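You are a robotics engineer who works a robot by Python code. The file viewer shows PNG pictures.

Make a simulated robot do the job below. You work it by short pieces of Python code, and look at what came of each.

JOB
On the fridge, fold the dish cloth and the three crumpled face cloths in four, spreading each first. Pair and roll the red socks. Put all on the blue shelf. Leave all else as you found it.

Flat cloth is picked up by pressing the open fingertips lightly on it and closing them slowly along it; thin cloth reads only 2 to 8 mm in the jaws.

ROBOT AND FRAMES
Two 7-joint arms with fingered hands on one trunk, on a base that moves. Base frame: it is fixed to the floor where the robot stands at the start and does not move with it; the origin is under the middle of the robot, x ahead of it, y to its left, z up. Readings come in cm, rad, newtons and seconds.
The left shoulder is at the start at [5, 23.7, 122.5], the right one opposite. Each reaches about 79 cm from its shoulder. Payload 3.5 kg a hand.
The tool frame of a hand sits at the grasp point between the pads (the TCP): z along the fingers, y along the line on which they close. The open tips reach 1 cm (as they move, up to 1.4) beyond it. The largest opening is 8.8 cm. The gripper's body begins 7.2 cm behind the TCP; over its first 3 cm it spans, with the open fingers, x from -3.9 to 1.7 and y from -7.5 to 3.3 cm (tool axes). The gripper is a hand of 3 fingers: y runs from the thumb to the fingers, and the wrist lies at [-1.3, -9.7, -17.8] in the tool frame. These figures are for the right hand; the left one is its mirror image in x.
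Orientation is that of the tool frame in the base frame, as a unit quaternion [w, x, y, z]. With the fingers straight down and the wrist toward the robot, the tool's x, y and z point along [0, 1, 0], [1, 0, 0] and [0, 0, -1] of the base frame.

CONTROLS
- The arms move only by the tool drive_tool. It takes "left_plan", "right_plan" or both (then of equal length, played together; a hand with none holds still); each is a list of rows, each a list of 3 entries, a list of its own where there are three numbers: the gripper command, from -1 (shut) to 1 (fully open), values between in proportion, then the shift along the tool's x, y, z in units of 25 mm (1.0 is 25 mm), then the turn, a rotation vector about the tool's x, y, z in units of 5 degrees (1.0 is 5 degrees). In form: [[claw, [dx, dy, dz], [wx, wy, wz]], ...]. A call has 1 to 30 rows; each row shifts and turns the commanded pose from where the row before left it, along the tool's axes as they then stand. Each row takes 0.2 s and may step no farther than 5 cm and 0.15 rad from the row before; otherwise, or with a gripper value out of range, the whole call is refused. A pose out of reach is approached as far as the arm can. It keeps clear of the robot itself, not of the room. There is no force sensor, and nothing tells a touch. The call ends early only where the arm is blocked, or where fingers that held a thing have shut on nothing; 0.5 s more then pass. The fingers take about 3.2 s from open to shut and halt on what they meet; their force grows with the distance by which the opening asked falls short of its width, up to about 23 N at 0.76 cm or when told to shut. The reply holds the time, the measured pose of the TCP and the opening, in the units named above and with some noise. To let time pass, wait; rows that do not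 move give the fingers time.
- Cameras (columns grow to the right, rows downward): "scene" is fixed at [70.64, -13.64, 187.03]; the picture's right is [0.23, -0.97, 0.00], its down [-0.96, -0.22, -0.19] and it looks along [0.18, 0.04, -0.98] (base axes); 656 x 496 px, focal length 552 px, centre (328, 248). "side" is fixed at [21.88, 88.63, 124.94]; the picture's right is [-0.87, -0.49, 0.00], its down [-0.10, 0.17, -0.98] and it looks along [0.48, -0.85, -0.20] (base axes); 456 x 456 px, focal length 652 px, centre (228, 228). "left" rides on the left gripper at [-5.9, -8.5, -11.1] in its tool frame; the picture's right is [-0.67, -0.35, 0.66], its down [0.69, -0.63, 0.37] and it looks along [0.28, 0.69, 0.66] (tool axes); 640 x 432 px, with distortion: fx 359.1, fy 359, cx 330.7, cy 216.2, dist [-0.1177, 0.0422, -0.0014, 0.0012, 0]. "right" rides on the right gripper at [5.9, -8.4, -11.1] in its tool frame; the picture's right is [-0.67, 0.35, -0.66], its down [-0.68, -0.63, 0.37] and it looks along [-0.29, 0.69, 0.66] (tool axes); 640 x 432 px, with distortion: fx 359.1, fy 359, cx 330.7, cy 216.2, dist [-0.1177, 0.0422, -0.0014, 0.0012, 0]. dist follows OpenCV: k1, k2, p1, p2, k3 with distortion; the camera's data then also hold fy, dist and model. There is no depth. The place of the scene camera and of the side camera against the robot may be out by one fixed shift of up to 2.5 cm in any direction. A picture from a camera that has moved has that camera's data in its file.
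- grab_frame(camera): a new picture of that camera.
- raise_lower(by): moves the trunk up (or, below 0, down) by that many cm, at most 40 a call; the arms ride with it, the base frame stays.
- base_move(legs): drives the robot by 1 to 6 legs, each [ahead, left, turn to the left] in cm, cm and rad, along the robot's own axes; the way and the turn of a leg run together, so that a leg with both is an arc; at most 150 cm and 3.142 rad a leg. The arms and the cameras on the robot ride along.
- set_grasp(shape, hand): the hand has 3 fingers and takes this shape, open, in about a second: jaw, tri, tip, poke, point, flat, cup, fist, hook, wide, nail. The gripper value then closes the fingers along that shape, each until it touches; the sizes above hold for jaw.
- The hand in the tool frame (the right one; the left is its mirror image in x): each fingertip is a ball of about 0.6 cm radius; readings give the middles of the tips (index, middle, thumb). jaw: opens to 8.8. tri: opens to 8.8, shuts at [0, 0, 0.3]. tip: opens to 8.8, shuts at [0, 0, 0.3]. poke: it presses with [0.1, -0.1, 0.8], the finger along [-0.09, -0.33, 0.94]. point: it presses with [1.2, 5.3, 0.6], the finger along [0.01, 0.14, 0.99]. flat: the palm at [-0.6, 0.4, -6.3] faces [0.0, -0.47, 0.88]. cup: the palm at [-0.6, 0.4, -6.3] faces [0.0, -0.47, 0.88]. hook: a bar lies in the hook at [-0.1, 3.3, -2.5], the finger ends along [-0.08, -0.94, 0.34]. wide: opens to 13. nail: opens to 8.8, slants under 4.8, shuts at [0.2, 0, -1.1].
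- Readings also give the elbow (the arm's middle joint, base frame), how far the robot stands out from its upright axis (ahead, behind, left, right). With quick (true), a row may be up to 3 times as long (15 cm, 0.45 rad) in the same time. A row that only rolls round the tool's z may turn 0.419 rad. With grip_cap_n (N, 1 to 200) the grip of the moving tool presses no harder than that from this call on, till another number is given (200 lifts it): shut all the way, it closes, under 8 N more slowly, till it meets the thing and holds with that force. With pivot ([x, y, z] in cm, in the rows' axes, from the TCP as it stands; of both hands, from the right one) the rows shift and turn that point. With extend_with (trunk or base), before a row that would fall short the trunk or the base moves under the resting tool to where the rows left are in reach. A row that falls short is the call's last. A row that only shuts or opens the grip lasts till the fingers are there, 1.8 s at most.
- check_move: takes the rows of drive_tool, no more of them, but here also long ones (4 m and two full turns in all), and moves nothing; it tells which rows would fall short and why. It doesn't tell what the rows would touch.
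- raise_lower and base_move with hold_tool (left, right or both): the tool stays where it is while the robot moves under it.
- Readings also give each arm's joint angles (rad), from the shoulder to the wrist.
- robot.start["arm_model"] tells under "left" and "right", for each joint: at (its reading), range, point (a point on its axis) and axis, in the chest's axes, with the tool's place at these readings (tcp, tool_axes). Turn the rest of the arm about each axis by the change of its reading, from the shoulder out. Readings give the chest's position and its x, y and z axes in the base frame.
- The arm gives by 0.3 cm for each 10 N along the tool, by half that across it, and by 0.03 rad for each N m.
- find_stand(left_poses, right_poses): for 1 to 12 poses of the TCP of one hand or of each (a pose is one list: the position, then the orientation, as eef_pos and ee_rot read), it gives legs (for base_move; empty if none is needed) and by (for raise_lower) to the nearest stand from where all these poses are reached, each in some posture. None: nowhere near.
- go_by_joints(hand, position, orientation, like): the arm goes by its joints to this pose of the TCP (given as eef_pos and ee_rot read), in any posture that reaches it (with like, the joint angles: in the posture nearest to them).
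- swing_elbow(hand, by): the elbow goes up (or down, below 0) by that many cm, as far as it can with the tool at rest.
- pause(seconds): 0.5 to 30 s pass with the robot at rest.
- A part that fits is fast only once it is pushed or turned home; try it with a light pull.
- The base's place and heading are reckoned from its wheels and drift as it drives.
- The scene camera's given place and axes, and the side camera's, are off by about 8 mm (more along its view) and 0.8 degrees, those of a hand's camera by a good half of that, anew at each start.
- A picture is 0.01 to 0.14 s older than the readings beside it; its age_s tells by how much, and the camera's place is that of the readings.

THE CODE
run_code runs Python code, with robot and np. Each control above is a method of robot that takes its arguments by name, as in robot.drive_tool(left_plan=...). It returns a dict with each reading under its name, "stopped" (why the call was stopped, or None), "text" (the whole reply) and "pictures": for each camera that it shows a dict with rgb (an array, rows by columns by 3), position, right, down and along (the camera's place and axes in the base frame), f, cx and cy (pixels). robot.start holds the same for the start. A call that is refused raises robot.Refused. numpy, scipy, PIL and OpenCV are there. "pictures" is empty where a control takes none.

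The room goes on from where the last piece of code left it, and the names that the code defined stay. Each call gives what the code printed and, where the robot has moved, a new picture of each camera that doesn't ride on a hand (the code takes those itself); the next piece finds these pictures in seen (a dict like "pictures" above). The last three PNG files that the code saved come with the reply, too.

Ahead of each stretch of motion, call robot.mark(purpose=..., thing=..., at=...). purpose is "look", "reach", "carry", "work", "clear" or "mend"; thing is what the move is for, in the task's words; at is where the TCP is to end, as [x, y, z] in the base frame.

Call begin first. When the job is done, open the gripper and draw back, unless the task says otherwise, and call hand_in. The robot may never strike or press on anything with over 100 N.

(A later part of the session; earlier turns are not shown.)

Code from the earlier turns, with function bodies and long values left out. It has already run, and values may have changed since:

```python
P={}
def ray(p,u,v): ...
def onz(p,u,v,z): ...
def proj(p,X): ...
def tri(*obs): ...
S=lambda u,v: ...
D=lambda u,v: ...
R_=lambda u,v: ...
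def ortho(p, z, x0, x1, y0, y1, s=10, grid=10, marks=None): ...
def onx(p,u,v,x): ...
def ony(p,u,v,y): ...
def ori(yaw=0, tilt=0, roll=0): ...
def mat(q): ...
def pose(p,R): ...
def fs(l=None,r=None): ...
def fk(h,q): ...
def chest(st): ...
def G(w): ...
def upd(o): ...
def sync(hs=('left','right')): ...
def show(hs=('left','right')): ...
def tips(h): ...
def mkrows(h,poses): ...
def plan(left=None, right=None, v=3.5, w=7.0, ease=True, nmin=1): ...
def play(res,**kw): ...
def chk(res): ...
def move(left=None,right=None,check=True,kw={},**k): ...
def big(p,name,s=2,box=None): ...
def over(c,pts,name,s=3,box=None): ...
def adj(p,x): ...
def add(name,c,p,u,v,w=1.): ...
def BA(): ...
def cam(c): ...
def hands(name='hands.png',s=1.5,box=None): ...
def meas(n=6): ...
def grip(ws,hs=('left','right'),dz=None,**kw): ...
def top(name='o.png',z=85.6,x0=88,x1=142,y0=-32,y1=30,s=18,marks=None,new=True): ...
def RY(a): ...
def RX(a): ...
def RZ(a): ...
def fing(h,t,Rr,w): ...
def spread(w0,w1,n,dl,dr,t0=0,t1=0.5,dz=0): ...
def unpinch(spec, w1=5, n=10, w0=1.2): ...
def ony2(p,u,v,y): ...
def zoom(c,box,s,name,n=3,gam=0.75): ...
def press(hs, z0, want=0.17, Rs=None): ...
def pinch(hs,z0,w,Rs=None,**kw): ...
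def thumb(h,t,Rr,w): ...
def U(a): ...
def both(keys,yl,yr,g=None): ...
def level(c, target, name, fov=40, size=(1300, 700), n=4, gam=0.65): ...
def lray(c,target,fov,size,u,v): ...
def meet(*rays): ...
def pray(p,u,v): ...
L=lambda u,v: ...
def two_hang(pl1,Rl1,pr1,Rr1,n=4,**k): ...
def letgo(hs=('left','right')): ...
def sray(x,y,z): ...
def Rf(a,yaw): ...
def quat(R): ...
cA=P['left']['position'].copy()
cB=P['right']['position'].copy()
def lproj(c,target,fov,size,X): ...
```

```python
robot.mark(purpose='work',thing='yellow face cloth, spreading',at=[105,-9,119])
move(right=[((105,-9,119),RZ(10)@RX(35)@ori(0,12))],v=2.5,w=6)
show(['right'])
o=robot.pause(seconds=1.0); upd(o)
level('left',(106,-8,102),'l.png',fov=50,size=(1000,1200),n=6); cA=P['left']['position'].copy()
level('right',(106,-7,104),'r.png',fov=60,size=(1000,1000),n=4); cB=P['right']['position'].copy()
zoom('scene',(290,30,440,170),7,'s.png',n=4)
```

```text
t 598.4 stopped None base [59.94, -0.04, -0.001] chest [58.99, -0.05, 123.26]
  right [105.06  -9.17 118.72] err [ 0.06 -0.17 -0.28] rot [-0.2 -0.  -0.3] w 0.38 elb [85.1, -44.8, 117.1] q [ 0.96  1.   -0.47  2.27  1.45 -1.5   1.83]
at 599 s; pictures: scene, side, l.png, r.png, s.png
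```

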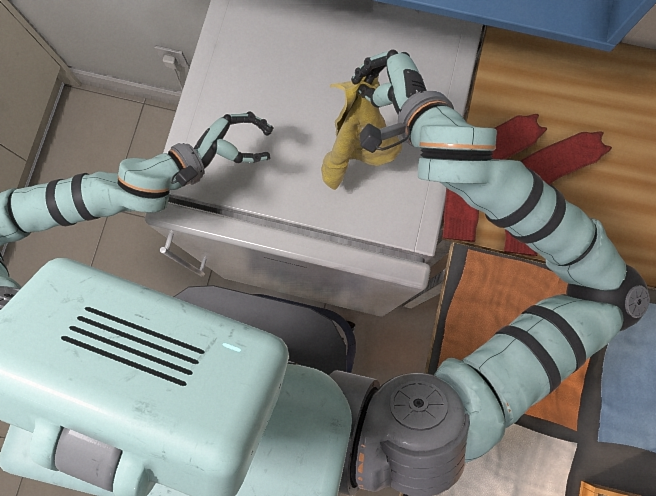

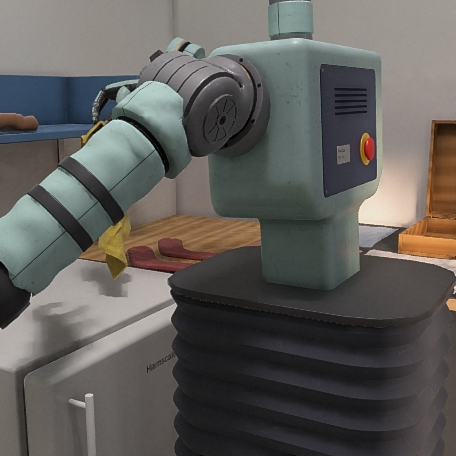

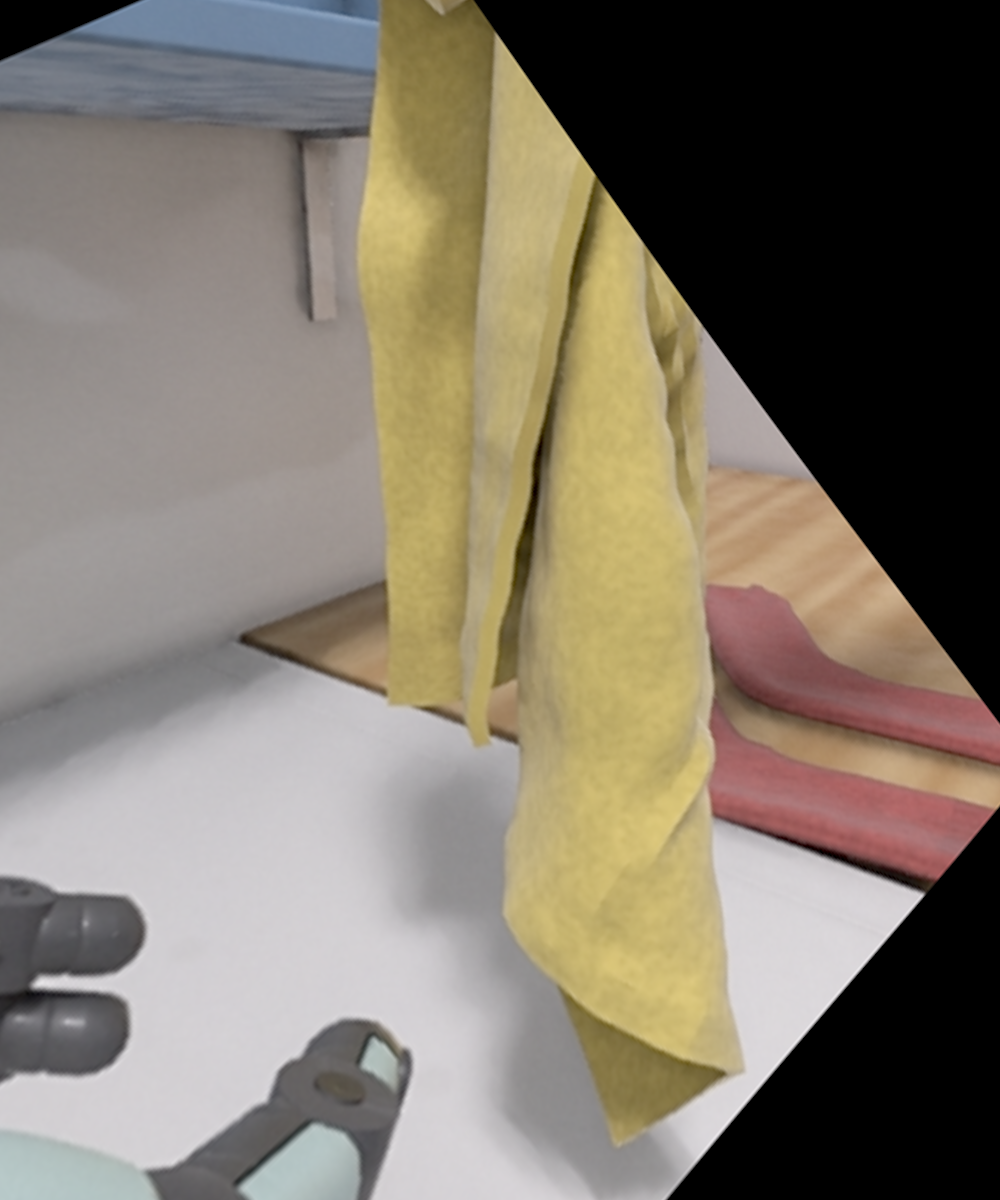

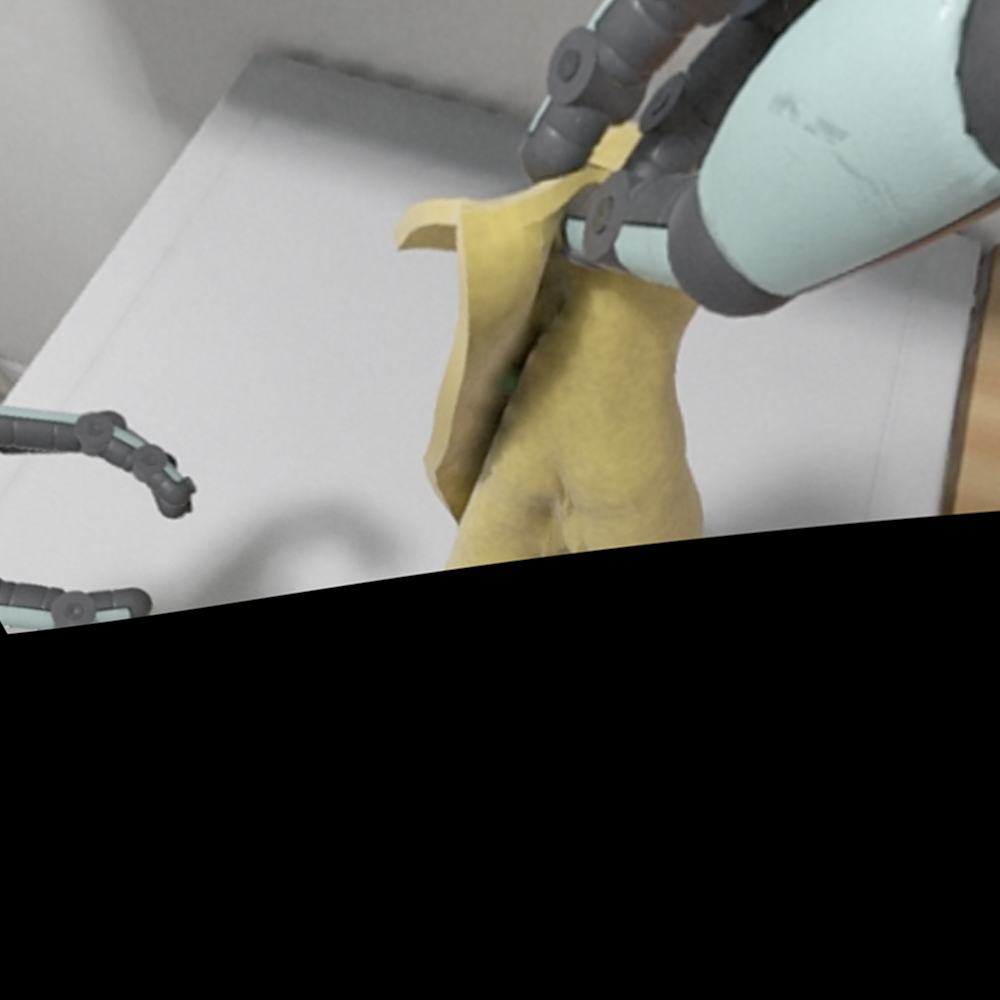

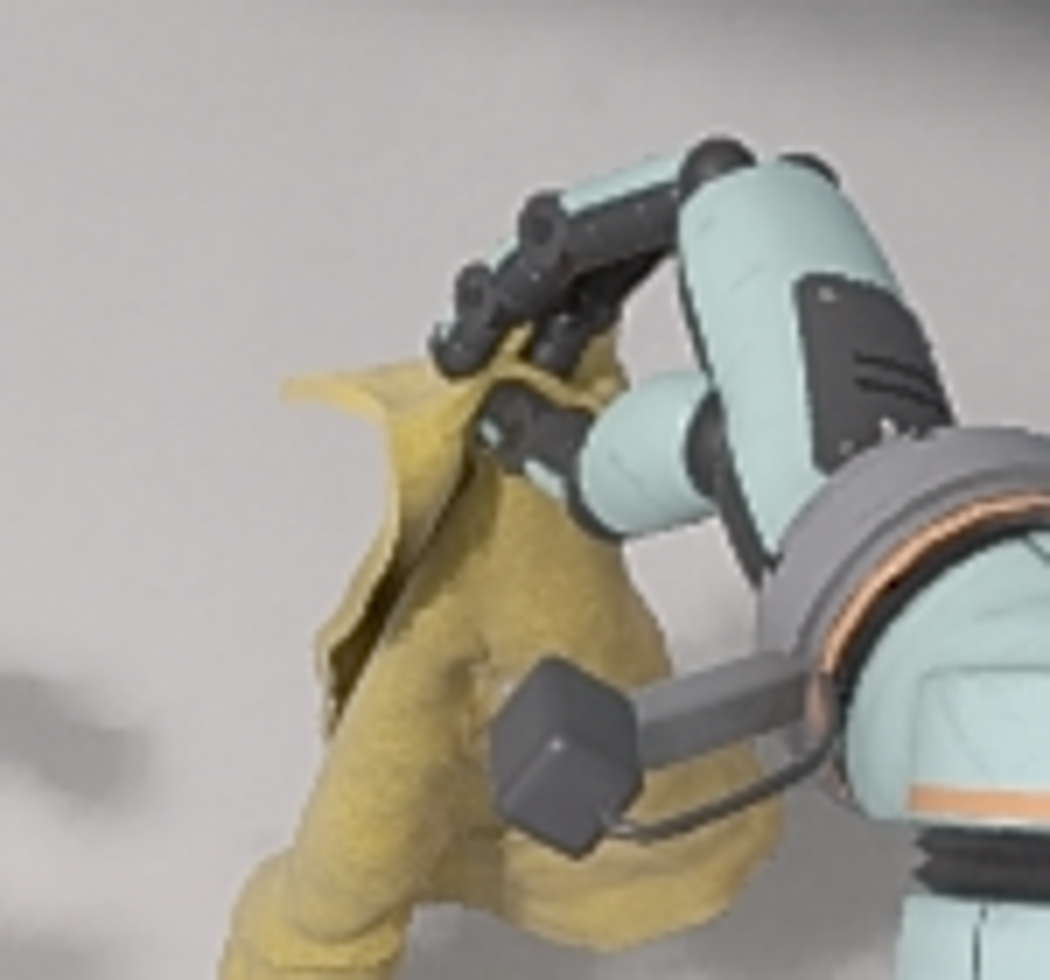

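```python
S=P['scene']
L=lambda u,v: lray(cA,(106,-8,102),50,(1000,1200),u,v)
for nm,(u,v) in {'corner':(480,742),'h1':(492,620),'h2':(522,480),'h3':(560,290),'other':(390,703),'pleat':(520,700),'pleatlow':(506,880)}.items():
    c,d=L(u,v)
    print(nm,[((c+d*t).round(1).tolist(),((proj(S,c+d*t)[0]-[290,30])*7).round(0).tolist()) for t in (22,24,26,28,30,32)])
print('scene pt',meet(L(480,742),pray(S,290+335/7-0.5,30+738/7-0.5)))
```

```text
corner [([103.4, -3.8, 100.7], [218.0, 783.0]), ([104.5, -5.2, 99.8], [288.0, 767.0]), ([105.6, -6.7, 98.8], [356.0, 751.0]), ([106.7, -8.1, 97.9], [423.0, 736.0]), ([107.8, -9.5, 97.0], [488.0, 721.0]), ([108.9, -10.9, 96.1], [552.0, 706.0])]
h1 [([103.8, -4.8, 102.9], [262.0, 737.0]), ([104.9, -6.3, 102.2], [337.0, 717.0]), ([106.1, -7.8, 101.5], [411.0, 697.0]), ([107.2, -9.3, 100.8], [483.0, 678.0]), ([108.3, -10.8, 100.1], [554.0, 659.0]), ([109.5, -12.2, 99.4], [624.0, 640.0])]
h2 [([103.8, -5.8, 105.7], [307.0, 698.0]), ([104.9, -7.4, 105.2], [388.0, 674.0]), ([106.1, -9.0, 104.8], [469.0, 650.0]), ([107.2, -10.6, 104.3], [548.0, 626.0]), ([108.4, -12.2, 103.9], [627.0, 603.0]), ([109.5, -13.7, 103.4], [704.0, 580.0])]
h3 [([103.5, -6.7, 109.4], [344.0, 648.0]), ([104.6, -8.3, 109.3], [433.0, 618.0]), ([105.8, -10.0, 109.1], [521.0, 588.0]), ([106.9, -11.7, 109.0], [609.0, 559.0]), ([108.0, -13.3, 108.9], [697.0, 529.0]), ([109.1, -15.0, 108.8], [784.0, 500.0])]
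other [([105.0, -2.9, 101.4], [196.0, 698.0]), ([106.3, -4.3, 100.6], [264.0, 675.0]), ([107.5, -5.6, 99.7], [331.0, 653.0]), ([108.7, -6.9, 98.9], [396.0, 631.0]), ([110.0, -8.2, 98.1], [460.0, 610.0]), ([111.2, -9.6, 97.2], [523.0, 589.0])]
pleat [([103.0, -4.6, 101.4], [247.0, 795.0]), ([104.0, -6.1, 100.6], [320.0, 780.0]), ([105.1, -7.6, 99.8], [391.0, 765.0]), ([106.1, -9.1, 98.9], [461.0, 750.0]), ([107.2, -10.5, 98.1], [529.0, 736.0]), ([108.3, -12.0, 97.2], [596.0, 722.0])]
pleatlow [([102.1, -3.1, 98.3], [176.0, 863.0]), ([103.1, -4.4, 97.2], [241.0, 853.0]), ([104.1, -5.7, 96.1], [304.0, 844.0]), ([105.1, -7.0, 95.0], [365.0, 834.0]), ([106.1, -8.4, 93.8], [425.0, 826.0]), ([107.1, -9.7, 92.7], [483.0, 817.0])]
scene pt (array([105.48,  -6.12,  99.22]), [0.26, 0.26])
at 599 s; pictures: none, as the robot has not moved
```

```python
robot.mark(purpose='reach',thing='yellow face cloth, second corner',at=[106,-7.4,100.8])
Rl=RZ(14)@RX(-70)@ori(0)
move(left=[thumb('left',(103.3,-3.2,101.1),Rl,2.2)],v=2.0)
show(['left']); print(tips('left'))
level('left',(106,-7,100),'l.png',fov=50,size=(1100,1100),n=6); cA2=P['left']['position'].copy(); print(cA2)
zoom('scene',(290,60,400,170),9,'s.png',n=4)
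level('right',(105,-6,101),'r.png',fov=40,size=(1000,800),n=4)
```

```text
t 601.5 stopped None base [59.94, -0.04, -0.001] chest [59.01, -0.11, 123.25]
  left [105.12  -2.68 101.04] err [ 0.19 -0.03 -0.11] rot [-0.1 -0.2 -0.1] w 2.12 elb [79.1, 37.1, 100.8] q [ 0.53  0.58 -0.87  2.08  0.18 -0.88  2.4 ]
[[106.76  -2.72 101.41]
 [106.77  -2.31 100.07]
 [103.52  -3.37 100.96]]
[ 94.8    3.6  110.56]
at 602 s; pictures: scene, side, l.png, s.png, r.png
```

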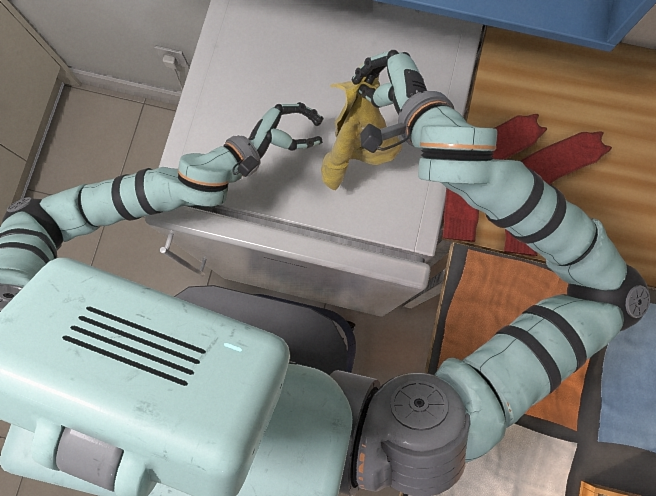

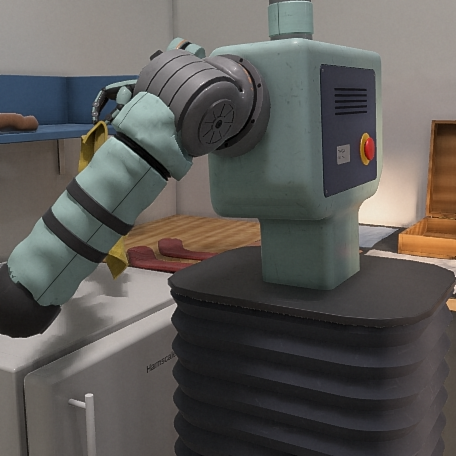

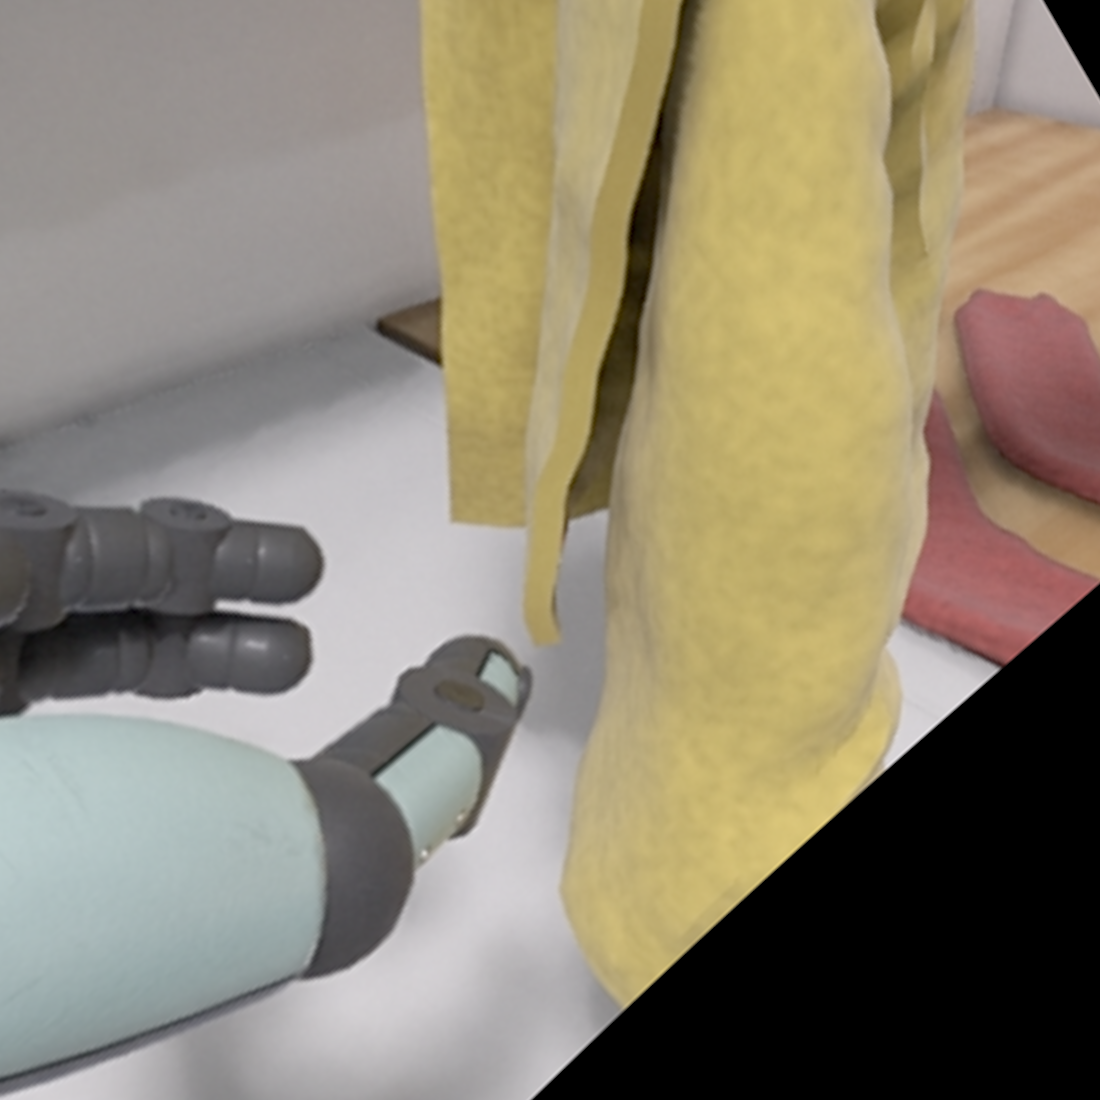

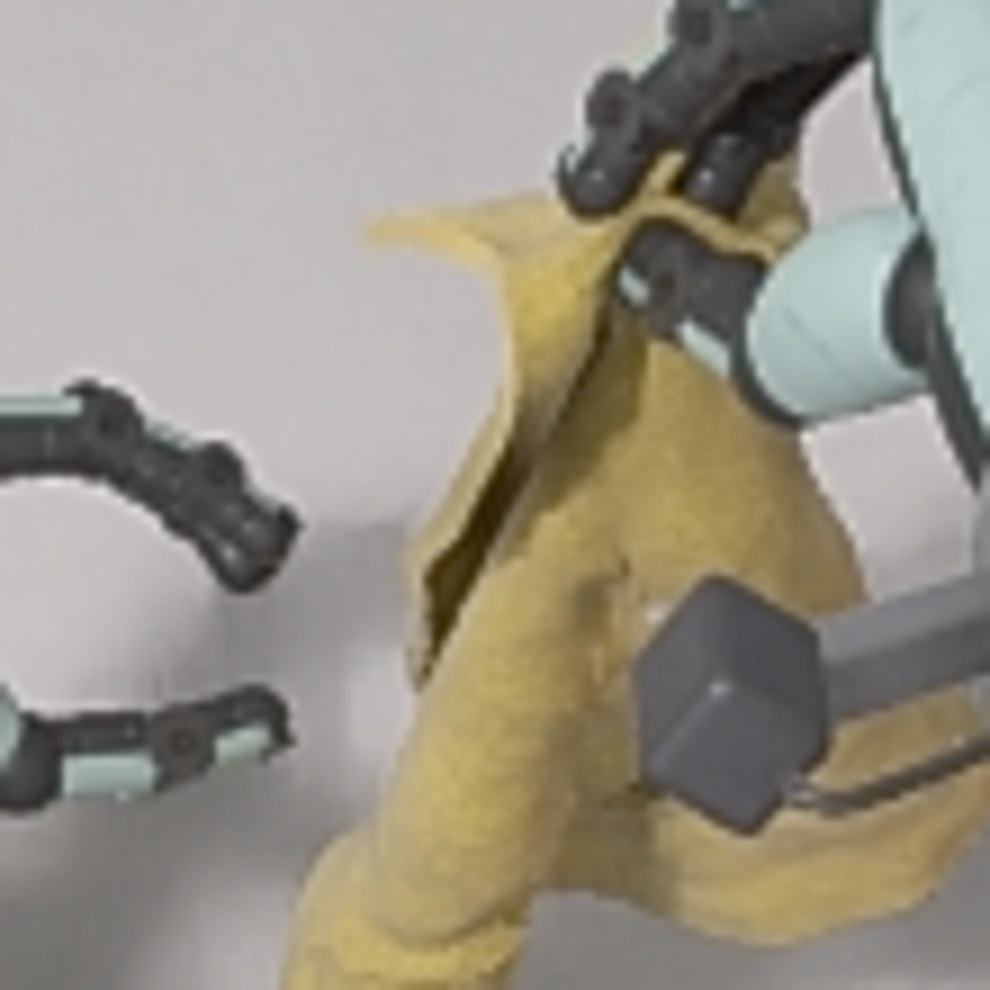

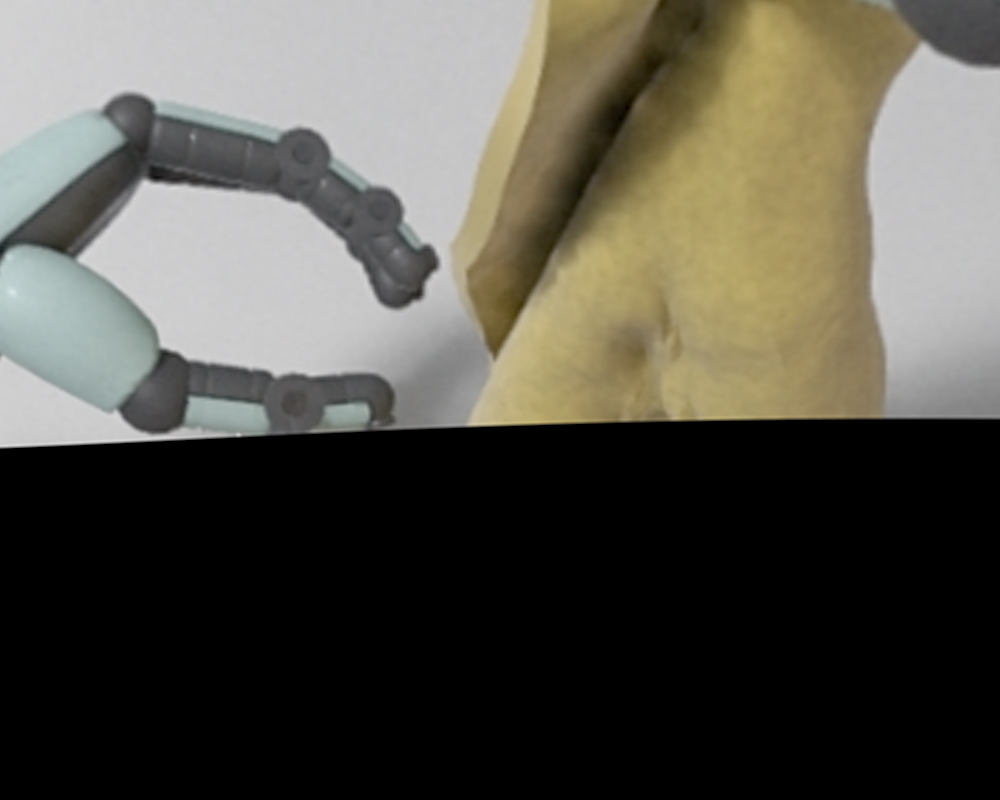

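```python
L2=lambda u,v: lray(cA2,(106,-7,100),50,(1100,1100),u,v)
print('corner',meet(L(480,744),L2(546,644)))
print('other',meet(L(390,703),L2(451,521)))
print('kink',meet(L(492,620),L2(568,425)))
print('pleatlow',meet(L(505,912),L2(561,888)))
print('thumb px',lproj(cA2,(106,-7,100),50,(1100,1100),tips('left')[2]),lproj(cA2,(106,-7,100),50,(1100,1100),tips('left')[0]))
S=P['scene']; print([((proj(S,t)[0]-[290,60])*9).round() for t in tips('left')])
print(meet(L2(546,644),L(480,744),pray(S,290+420/9-0.5,60+685/9-0.5)))
```

```text
corner (array([105.06,  -6.  ,  99.22]), [0.02, 0.02])
other (array([109.96,  -8.16,  98.12]), [0.05, 0.05])
kink (array([106.41,  -7.97, 101.54]), [0.2, 0.2])
pleatlow (array([103.45,  -4.8 ,  96.  ]), [0.01, 0.01])
thumb px [474.62 681.91] [281. 564.]
[array([261., 536.]), array([241., 561.]), array([256., 719.])]
(array([105.25,  -5.99,  99.23]), [0.19, 0.14, 0.33])
at 602 s; pictures: none, as the robot has not moved
```

```python
e=np.array([-0.2,0.1,0.1])
move(left=[thumb('left',e+(103.75,-5.4,101.0),Rl,2.2),thumb('left',e+(104.3,-6.6,101.0),Rl,2.2),thumb('left',e+(105.3,-7.8,100.9),Rl,2.2)],v=0.9)
show(['left']); print(tips('left'))
level('left',(106,-7.5,100.5),'l.png',fov=50,size=(1100,1000),n=4)
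zoom('scene',(290,60,400,170),9,'s.png',n=4)
level('right',(105,-6,102),'r.png',fov=40,size=(1000,800),n=4)
```

```text
t 603.4 stopped None base [59.94, -0.04, -0.001] chest [59.04, -0.14, 123.25]
  left [106.86  -7.19 100.94] err [ 0.13 -0.04 -0.11] rot [-0.1 -0.2 -0.1] w 2.12 elb [81.3, 32.8, 100.3] q [ 0.61  0.44 -0.9   1.95  0.15 -0.9   2.41]
[[108.5   -7.23 101.31]
 [108.51  -6.82  99.97]
 [105.26  -7.88 100.86]]
at 604 s; pictures: scene, side, l.png, s.png, r.png
```

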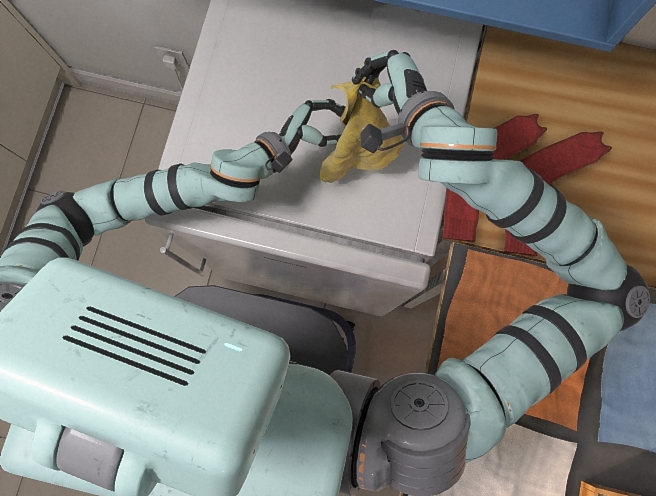

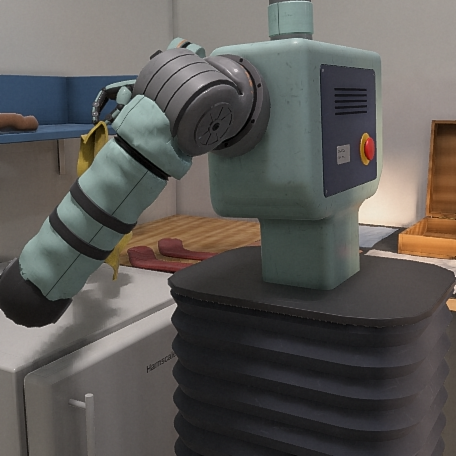

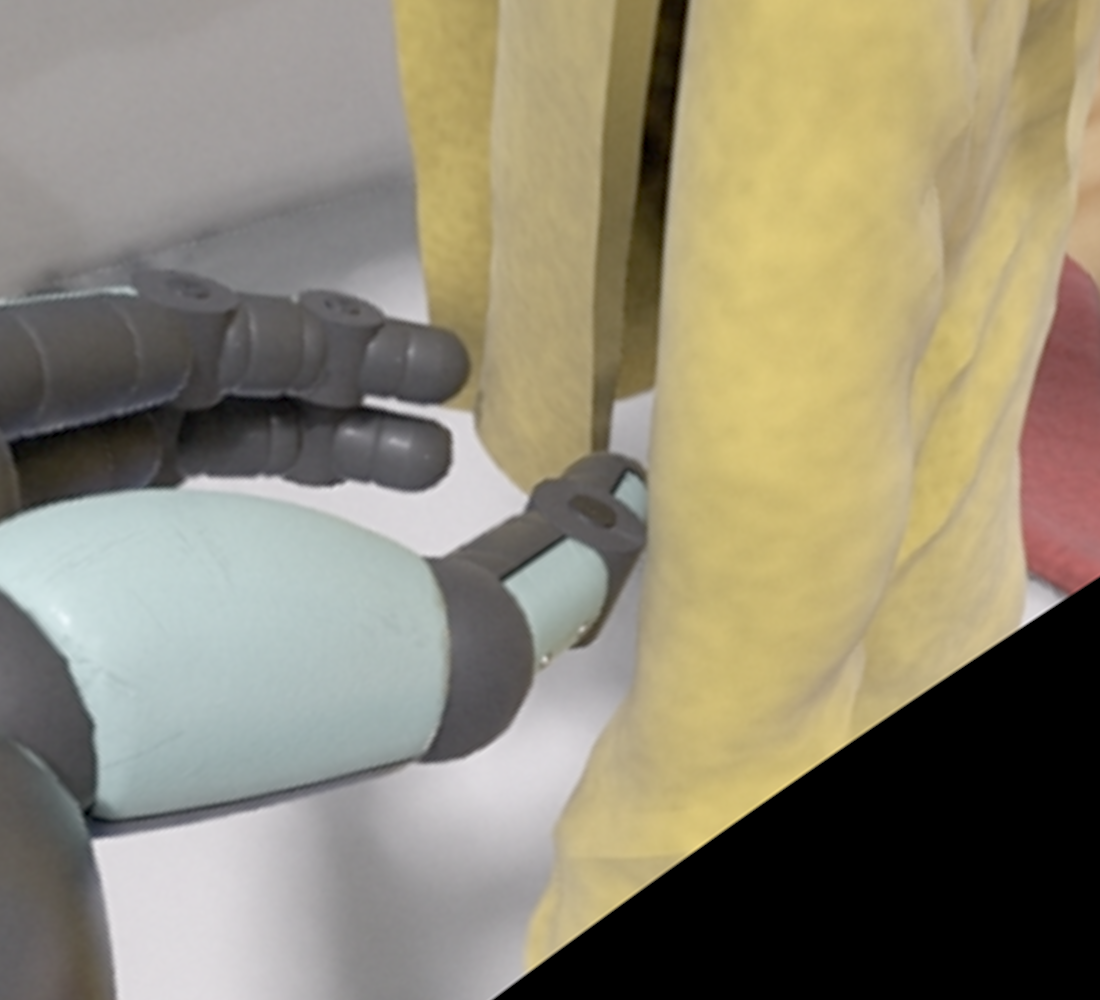

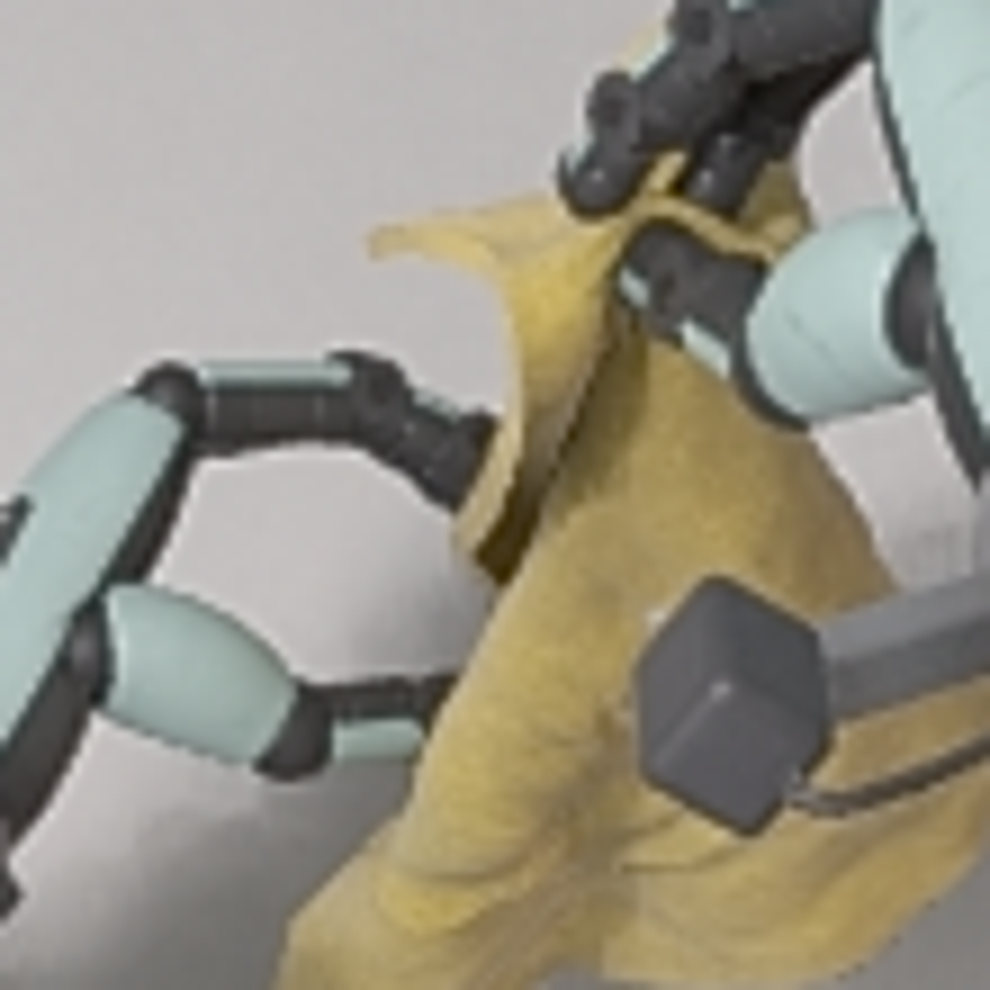

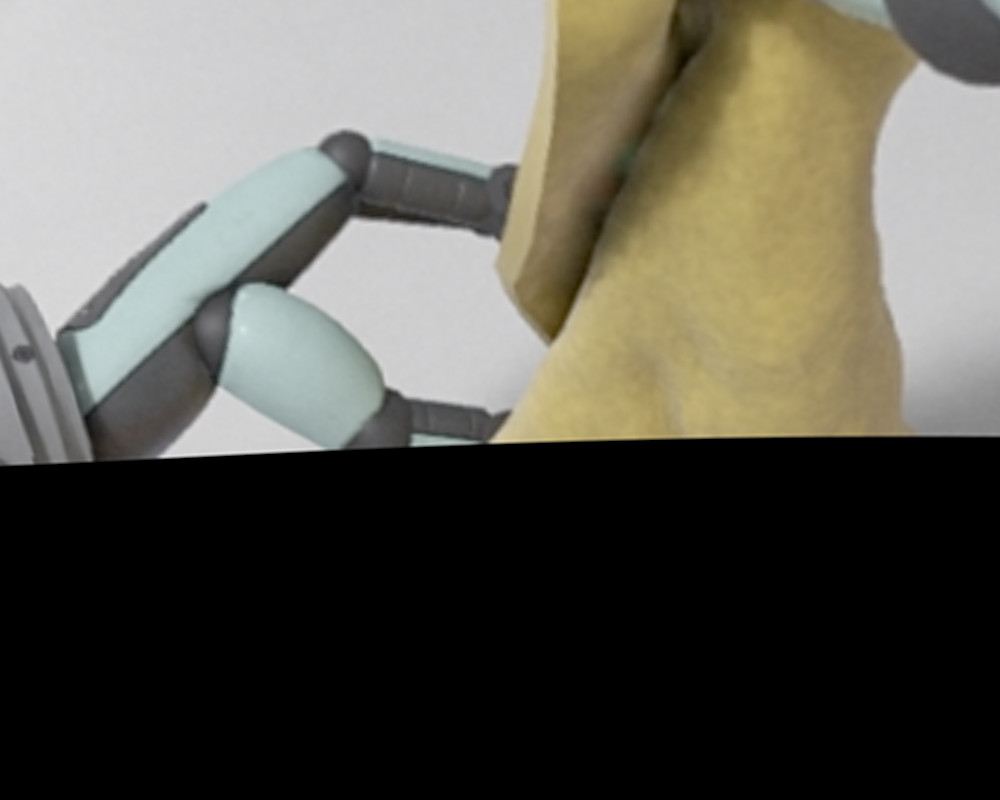

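```python
robot.mark(purpose='mend',thing='yellow face cloth, second corner',at=[103.5,0,101])
move(left=[thumb('left',(102.3,-0.5,101.5),Rl,2.6)],right=[((105,-9,119),RZ(10)@RX(68)@ori(0,12))],v=2.0,w=5)
show()
o=robot.pause(seconds=1.0); upd(o)
level('left',(106,-6,101),'l.png',fov=55,size=(1100,1200),n=6); cA=P['left']['position'].copy()
zoom('scene',(290,60,400,170),9,'s.png',n=4)
```

```text
t 605.8 stopped None base [59.94, -0.04, -0.001] chest [58.99, -0.09, 123.26]
  left [104.29   0.08 101.42] err [ 0.16 -0.02 -0.13] rot [-0.1 -0.1  0. ] w 2.52 elb [77.8, 39.8, 101.7] q [ 0.49  0.68 -0.84  2.15  0.2  -0.85  2.4 ]
  right [105.05  -9.15 118.75] err [ 0.05 -0.15 -0.25] rot [-0.2  0.3 -0.2] w 0.36 elb [79.5, -44.2, 107.3] q [ 0.58  0.83 -0.22  2.25  1.35 -1.06  1.72]
at 608 s; pictures: scene, side, l.png, s.png
```

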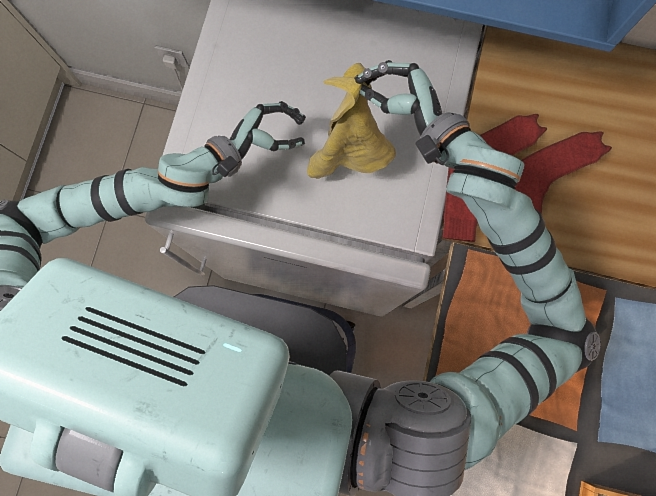

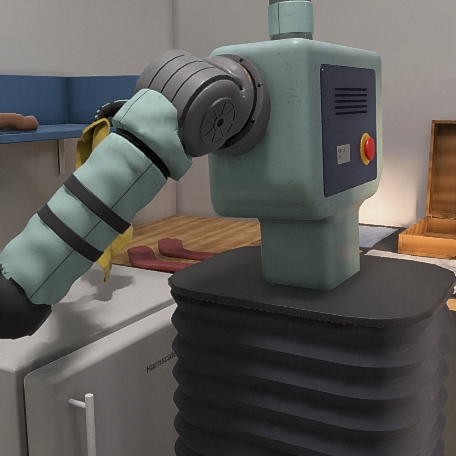

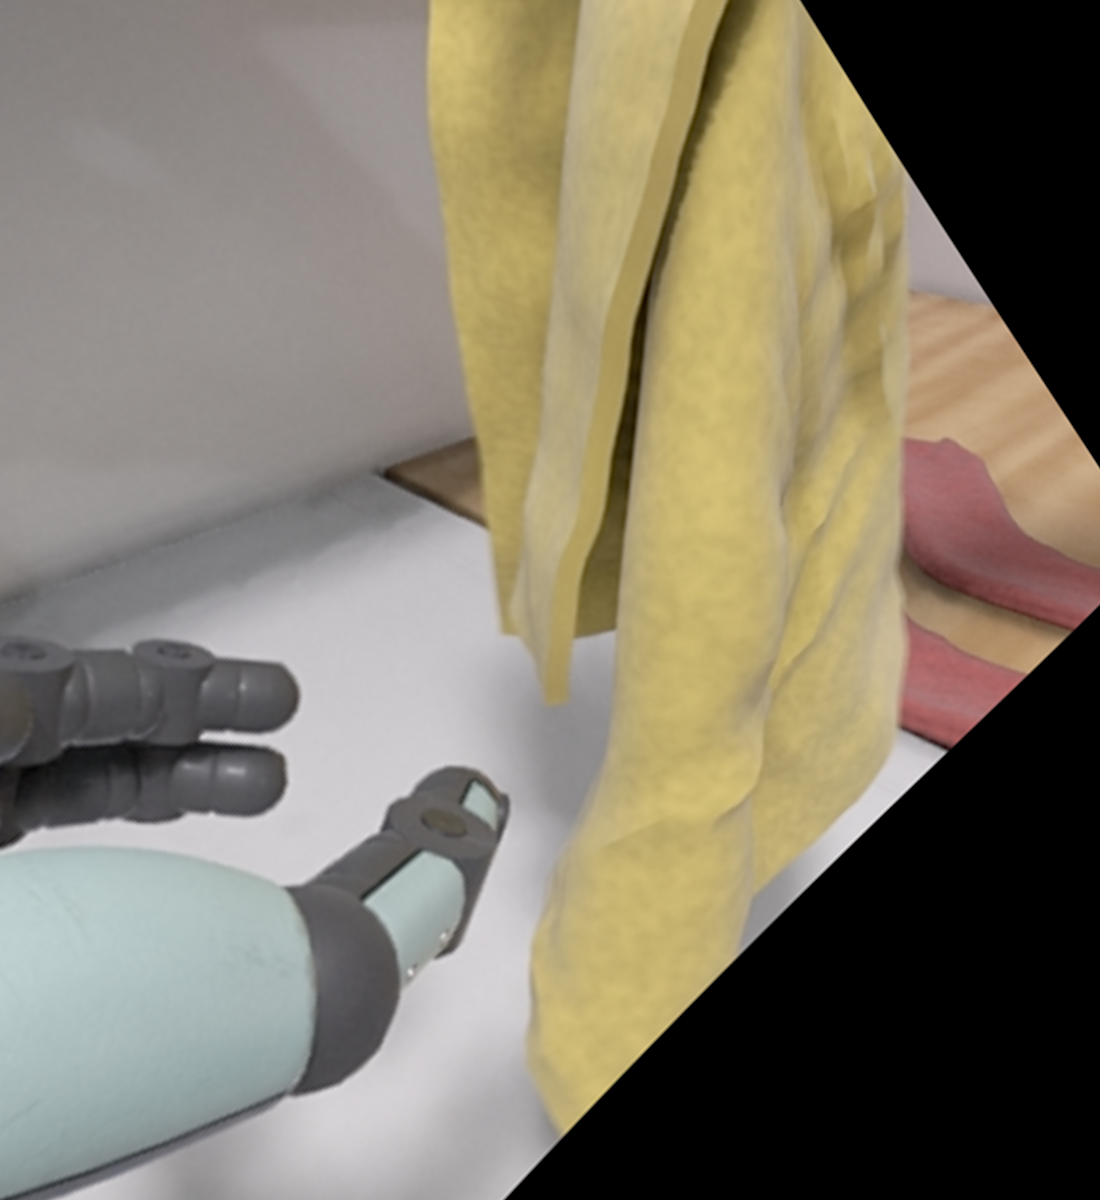

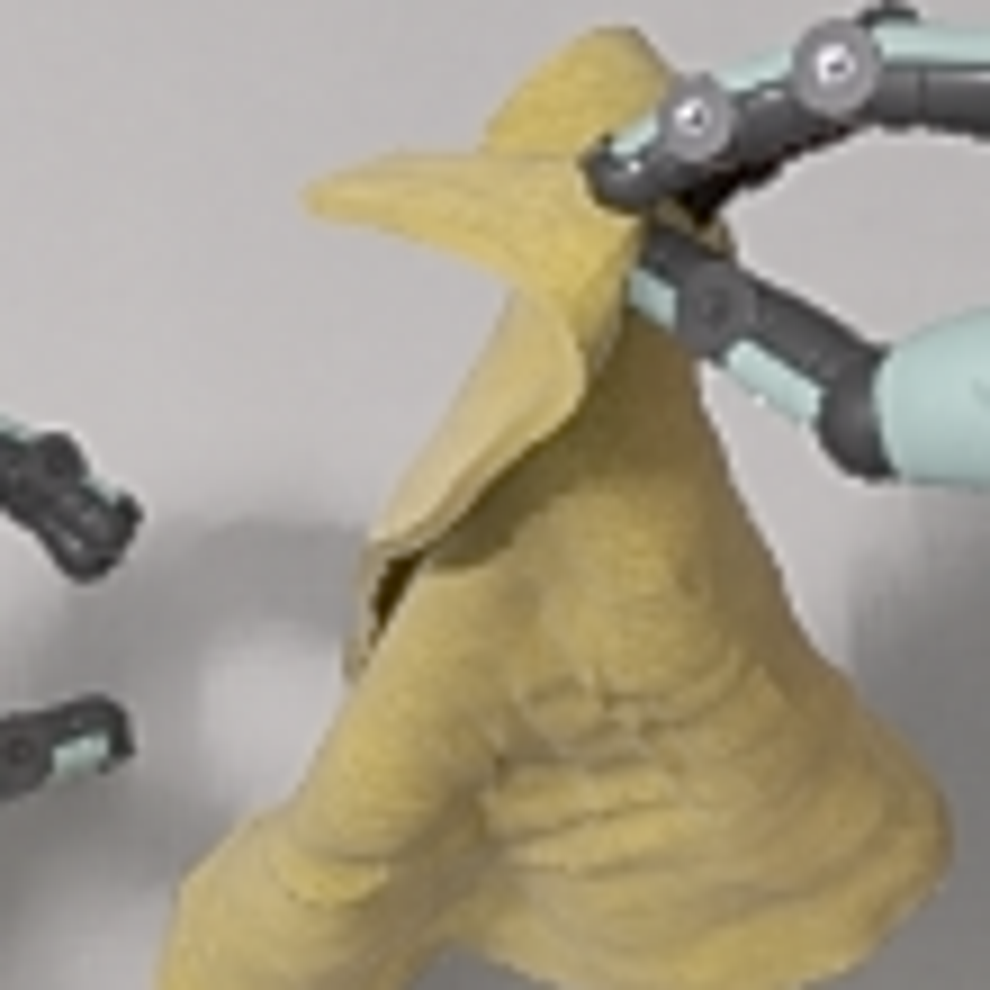

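```python
move(right=[((105,-9,119),RZ(10)@RX(0)@ori(0,20))],left=[thumb('left',(102.3,-0.5,105.5),Rl,2.6)],v=2.0,w=5)
show()
o=robot.pause(seconds=1.0); upd(o)
level('left',(106,-7,104),'l.png',fov=55,size=(1100,1200),n=6); cA=P['left']['position'].copy()
level('right',(106,-7,106),'r.png',fov=45,size=(1000,900),n=4); cB=P['right']['position'].copy()
zoom('scene',(290,60,400,170),9,'s.png',n=4)
```

```text
t 611.6 stopped None base [59.94, -0.04, -0.001] chest [59.02, -0.06, 123.21]
  left [104.31   0.03 105.38] err [ 0.18 -0.07 -0.17] rot [-0.1 -0.2 -0.1] w 2.52 elb [79.8, 40.09, 103.3] q [ 0.57  0.7  -0.81  2.23  0.33 -0.98  2.44]
  right [105.1   -9.11 118.73] err [ 0.1  -0.11 -0.27] rot [ 0.1 -0.1 -0.1] w 0.36 elb [89.9, -40.4, 123.8] q [ 1.33  0.93 -0.81  2.33  1.46 -2.05  1.98]
at 613 s; pictures: scene, side, l.png, r.png, s.png
```

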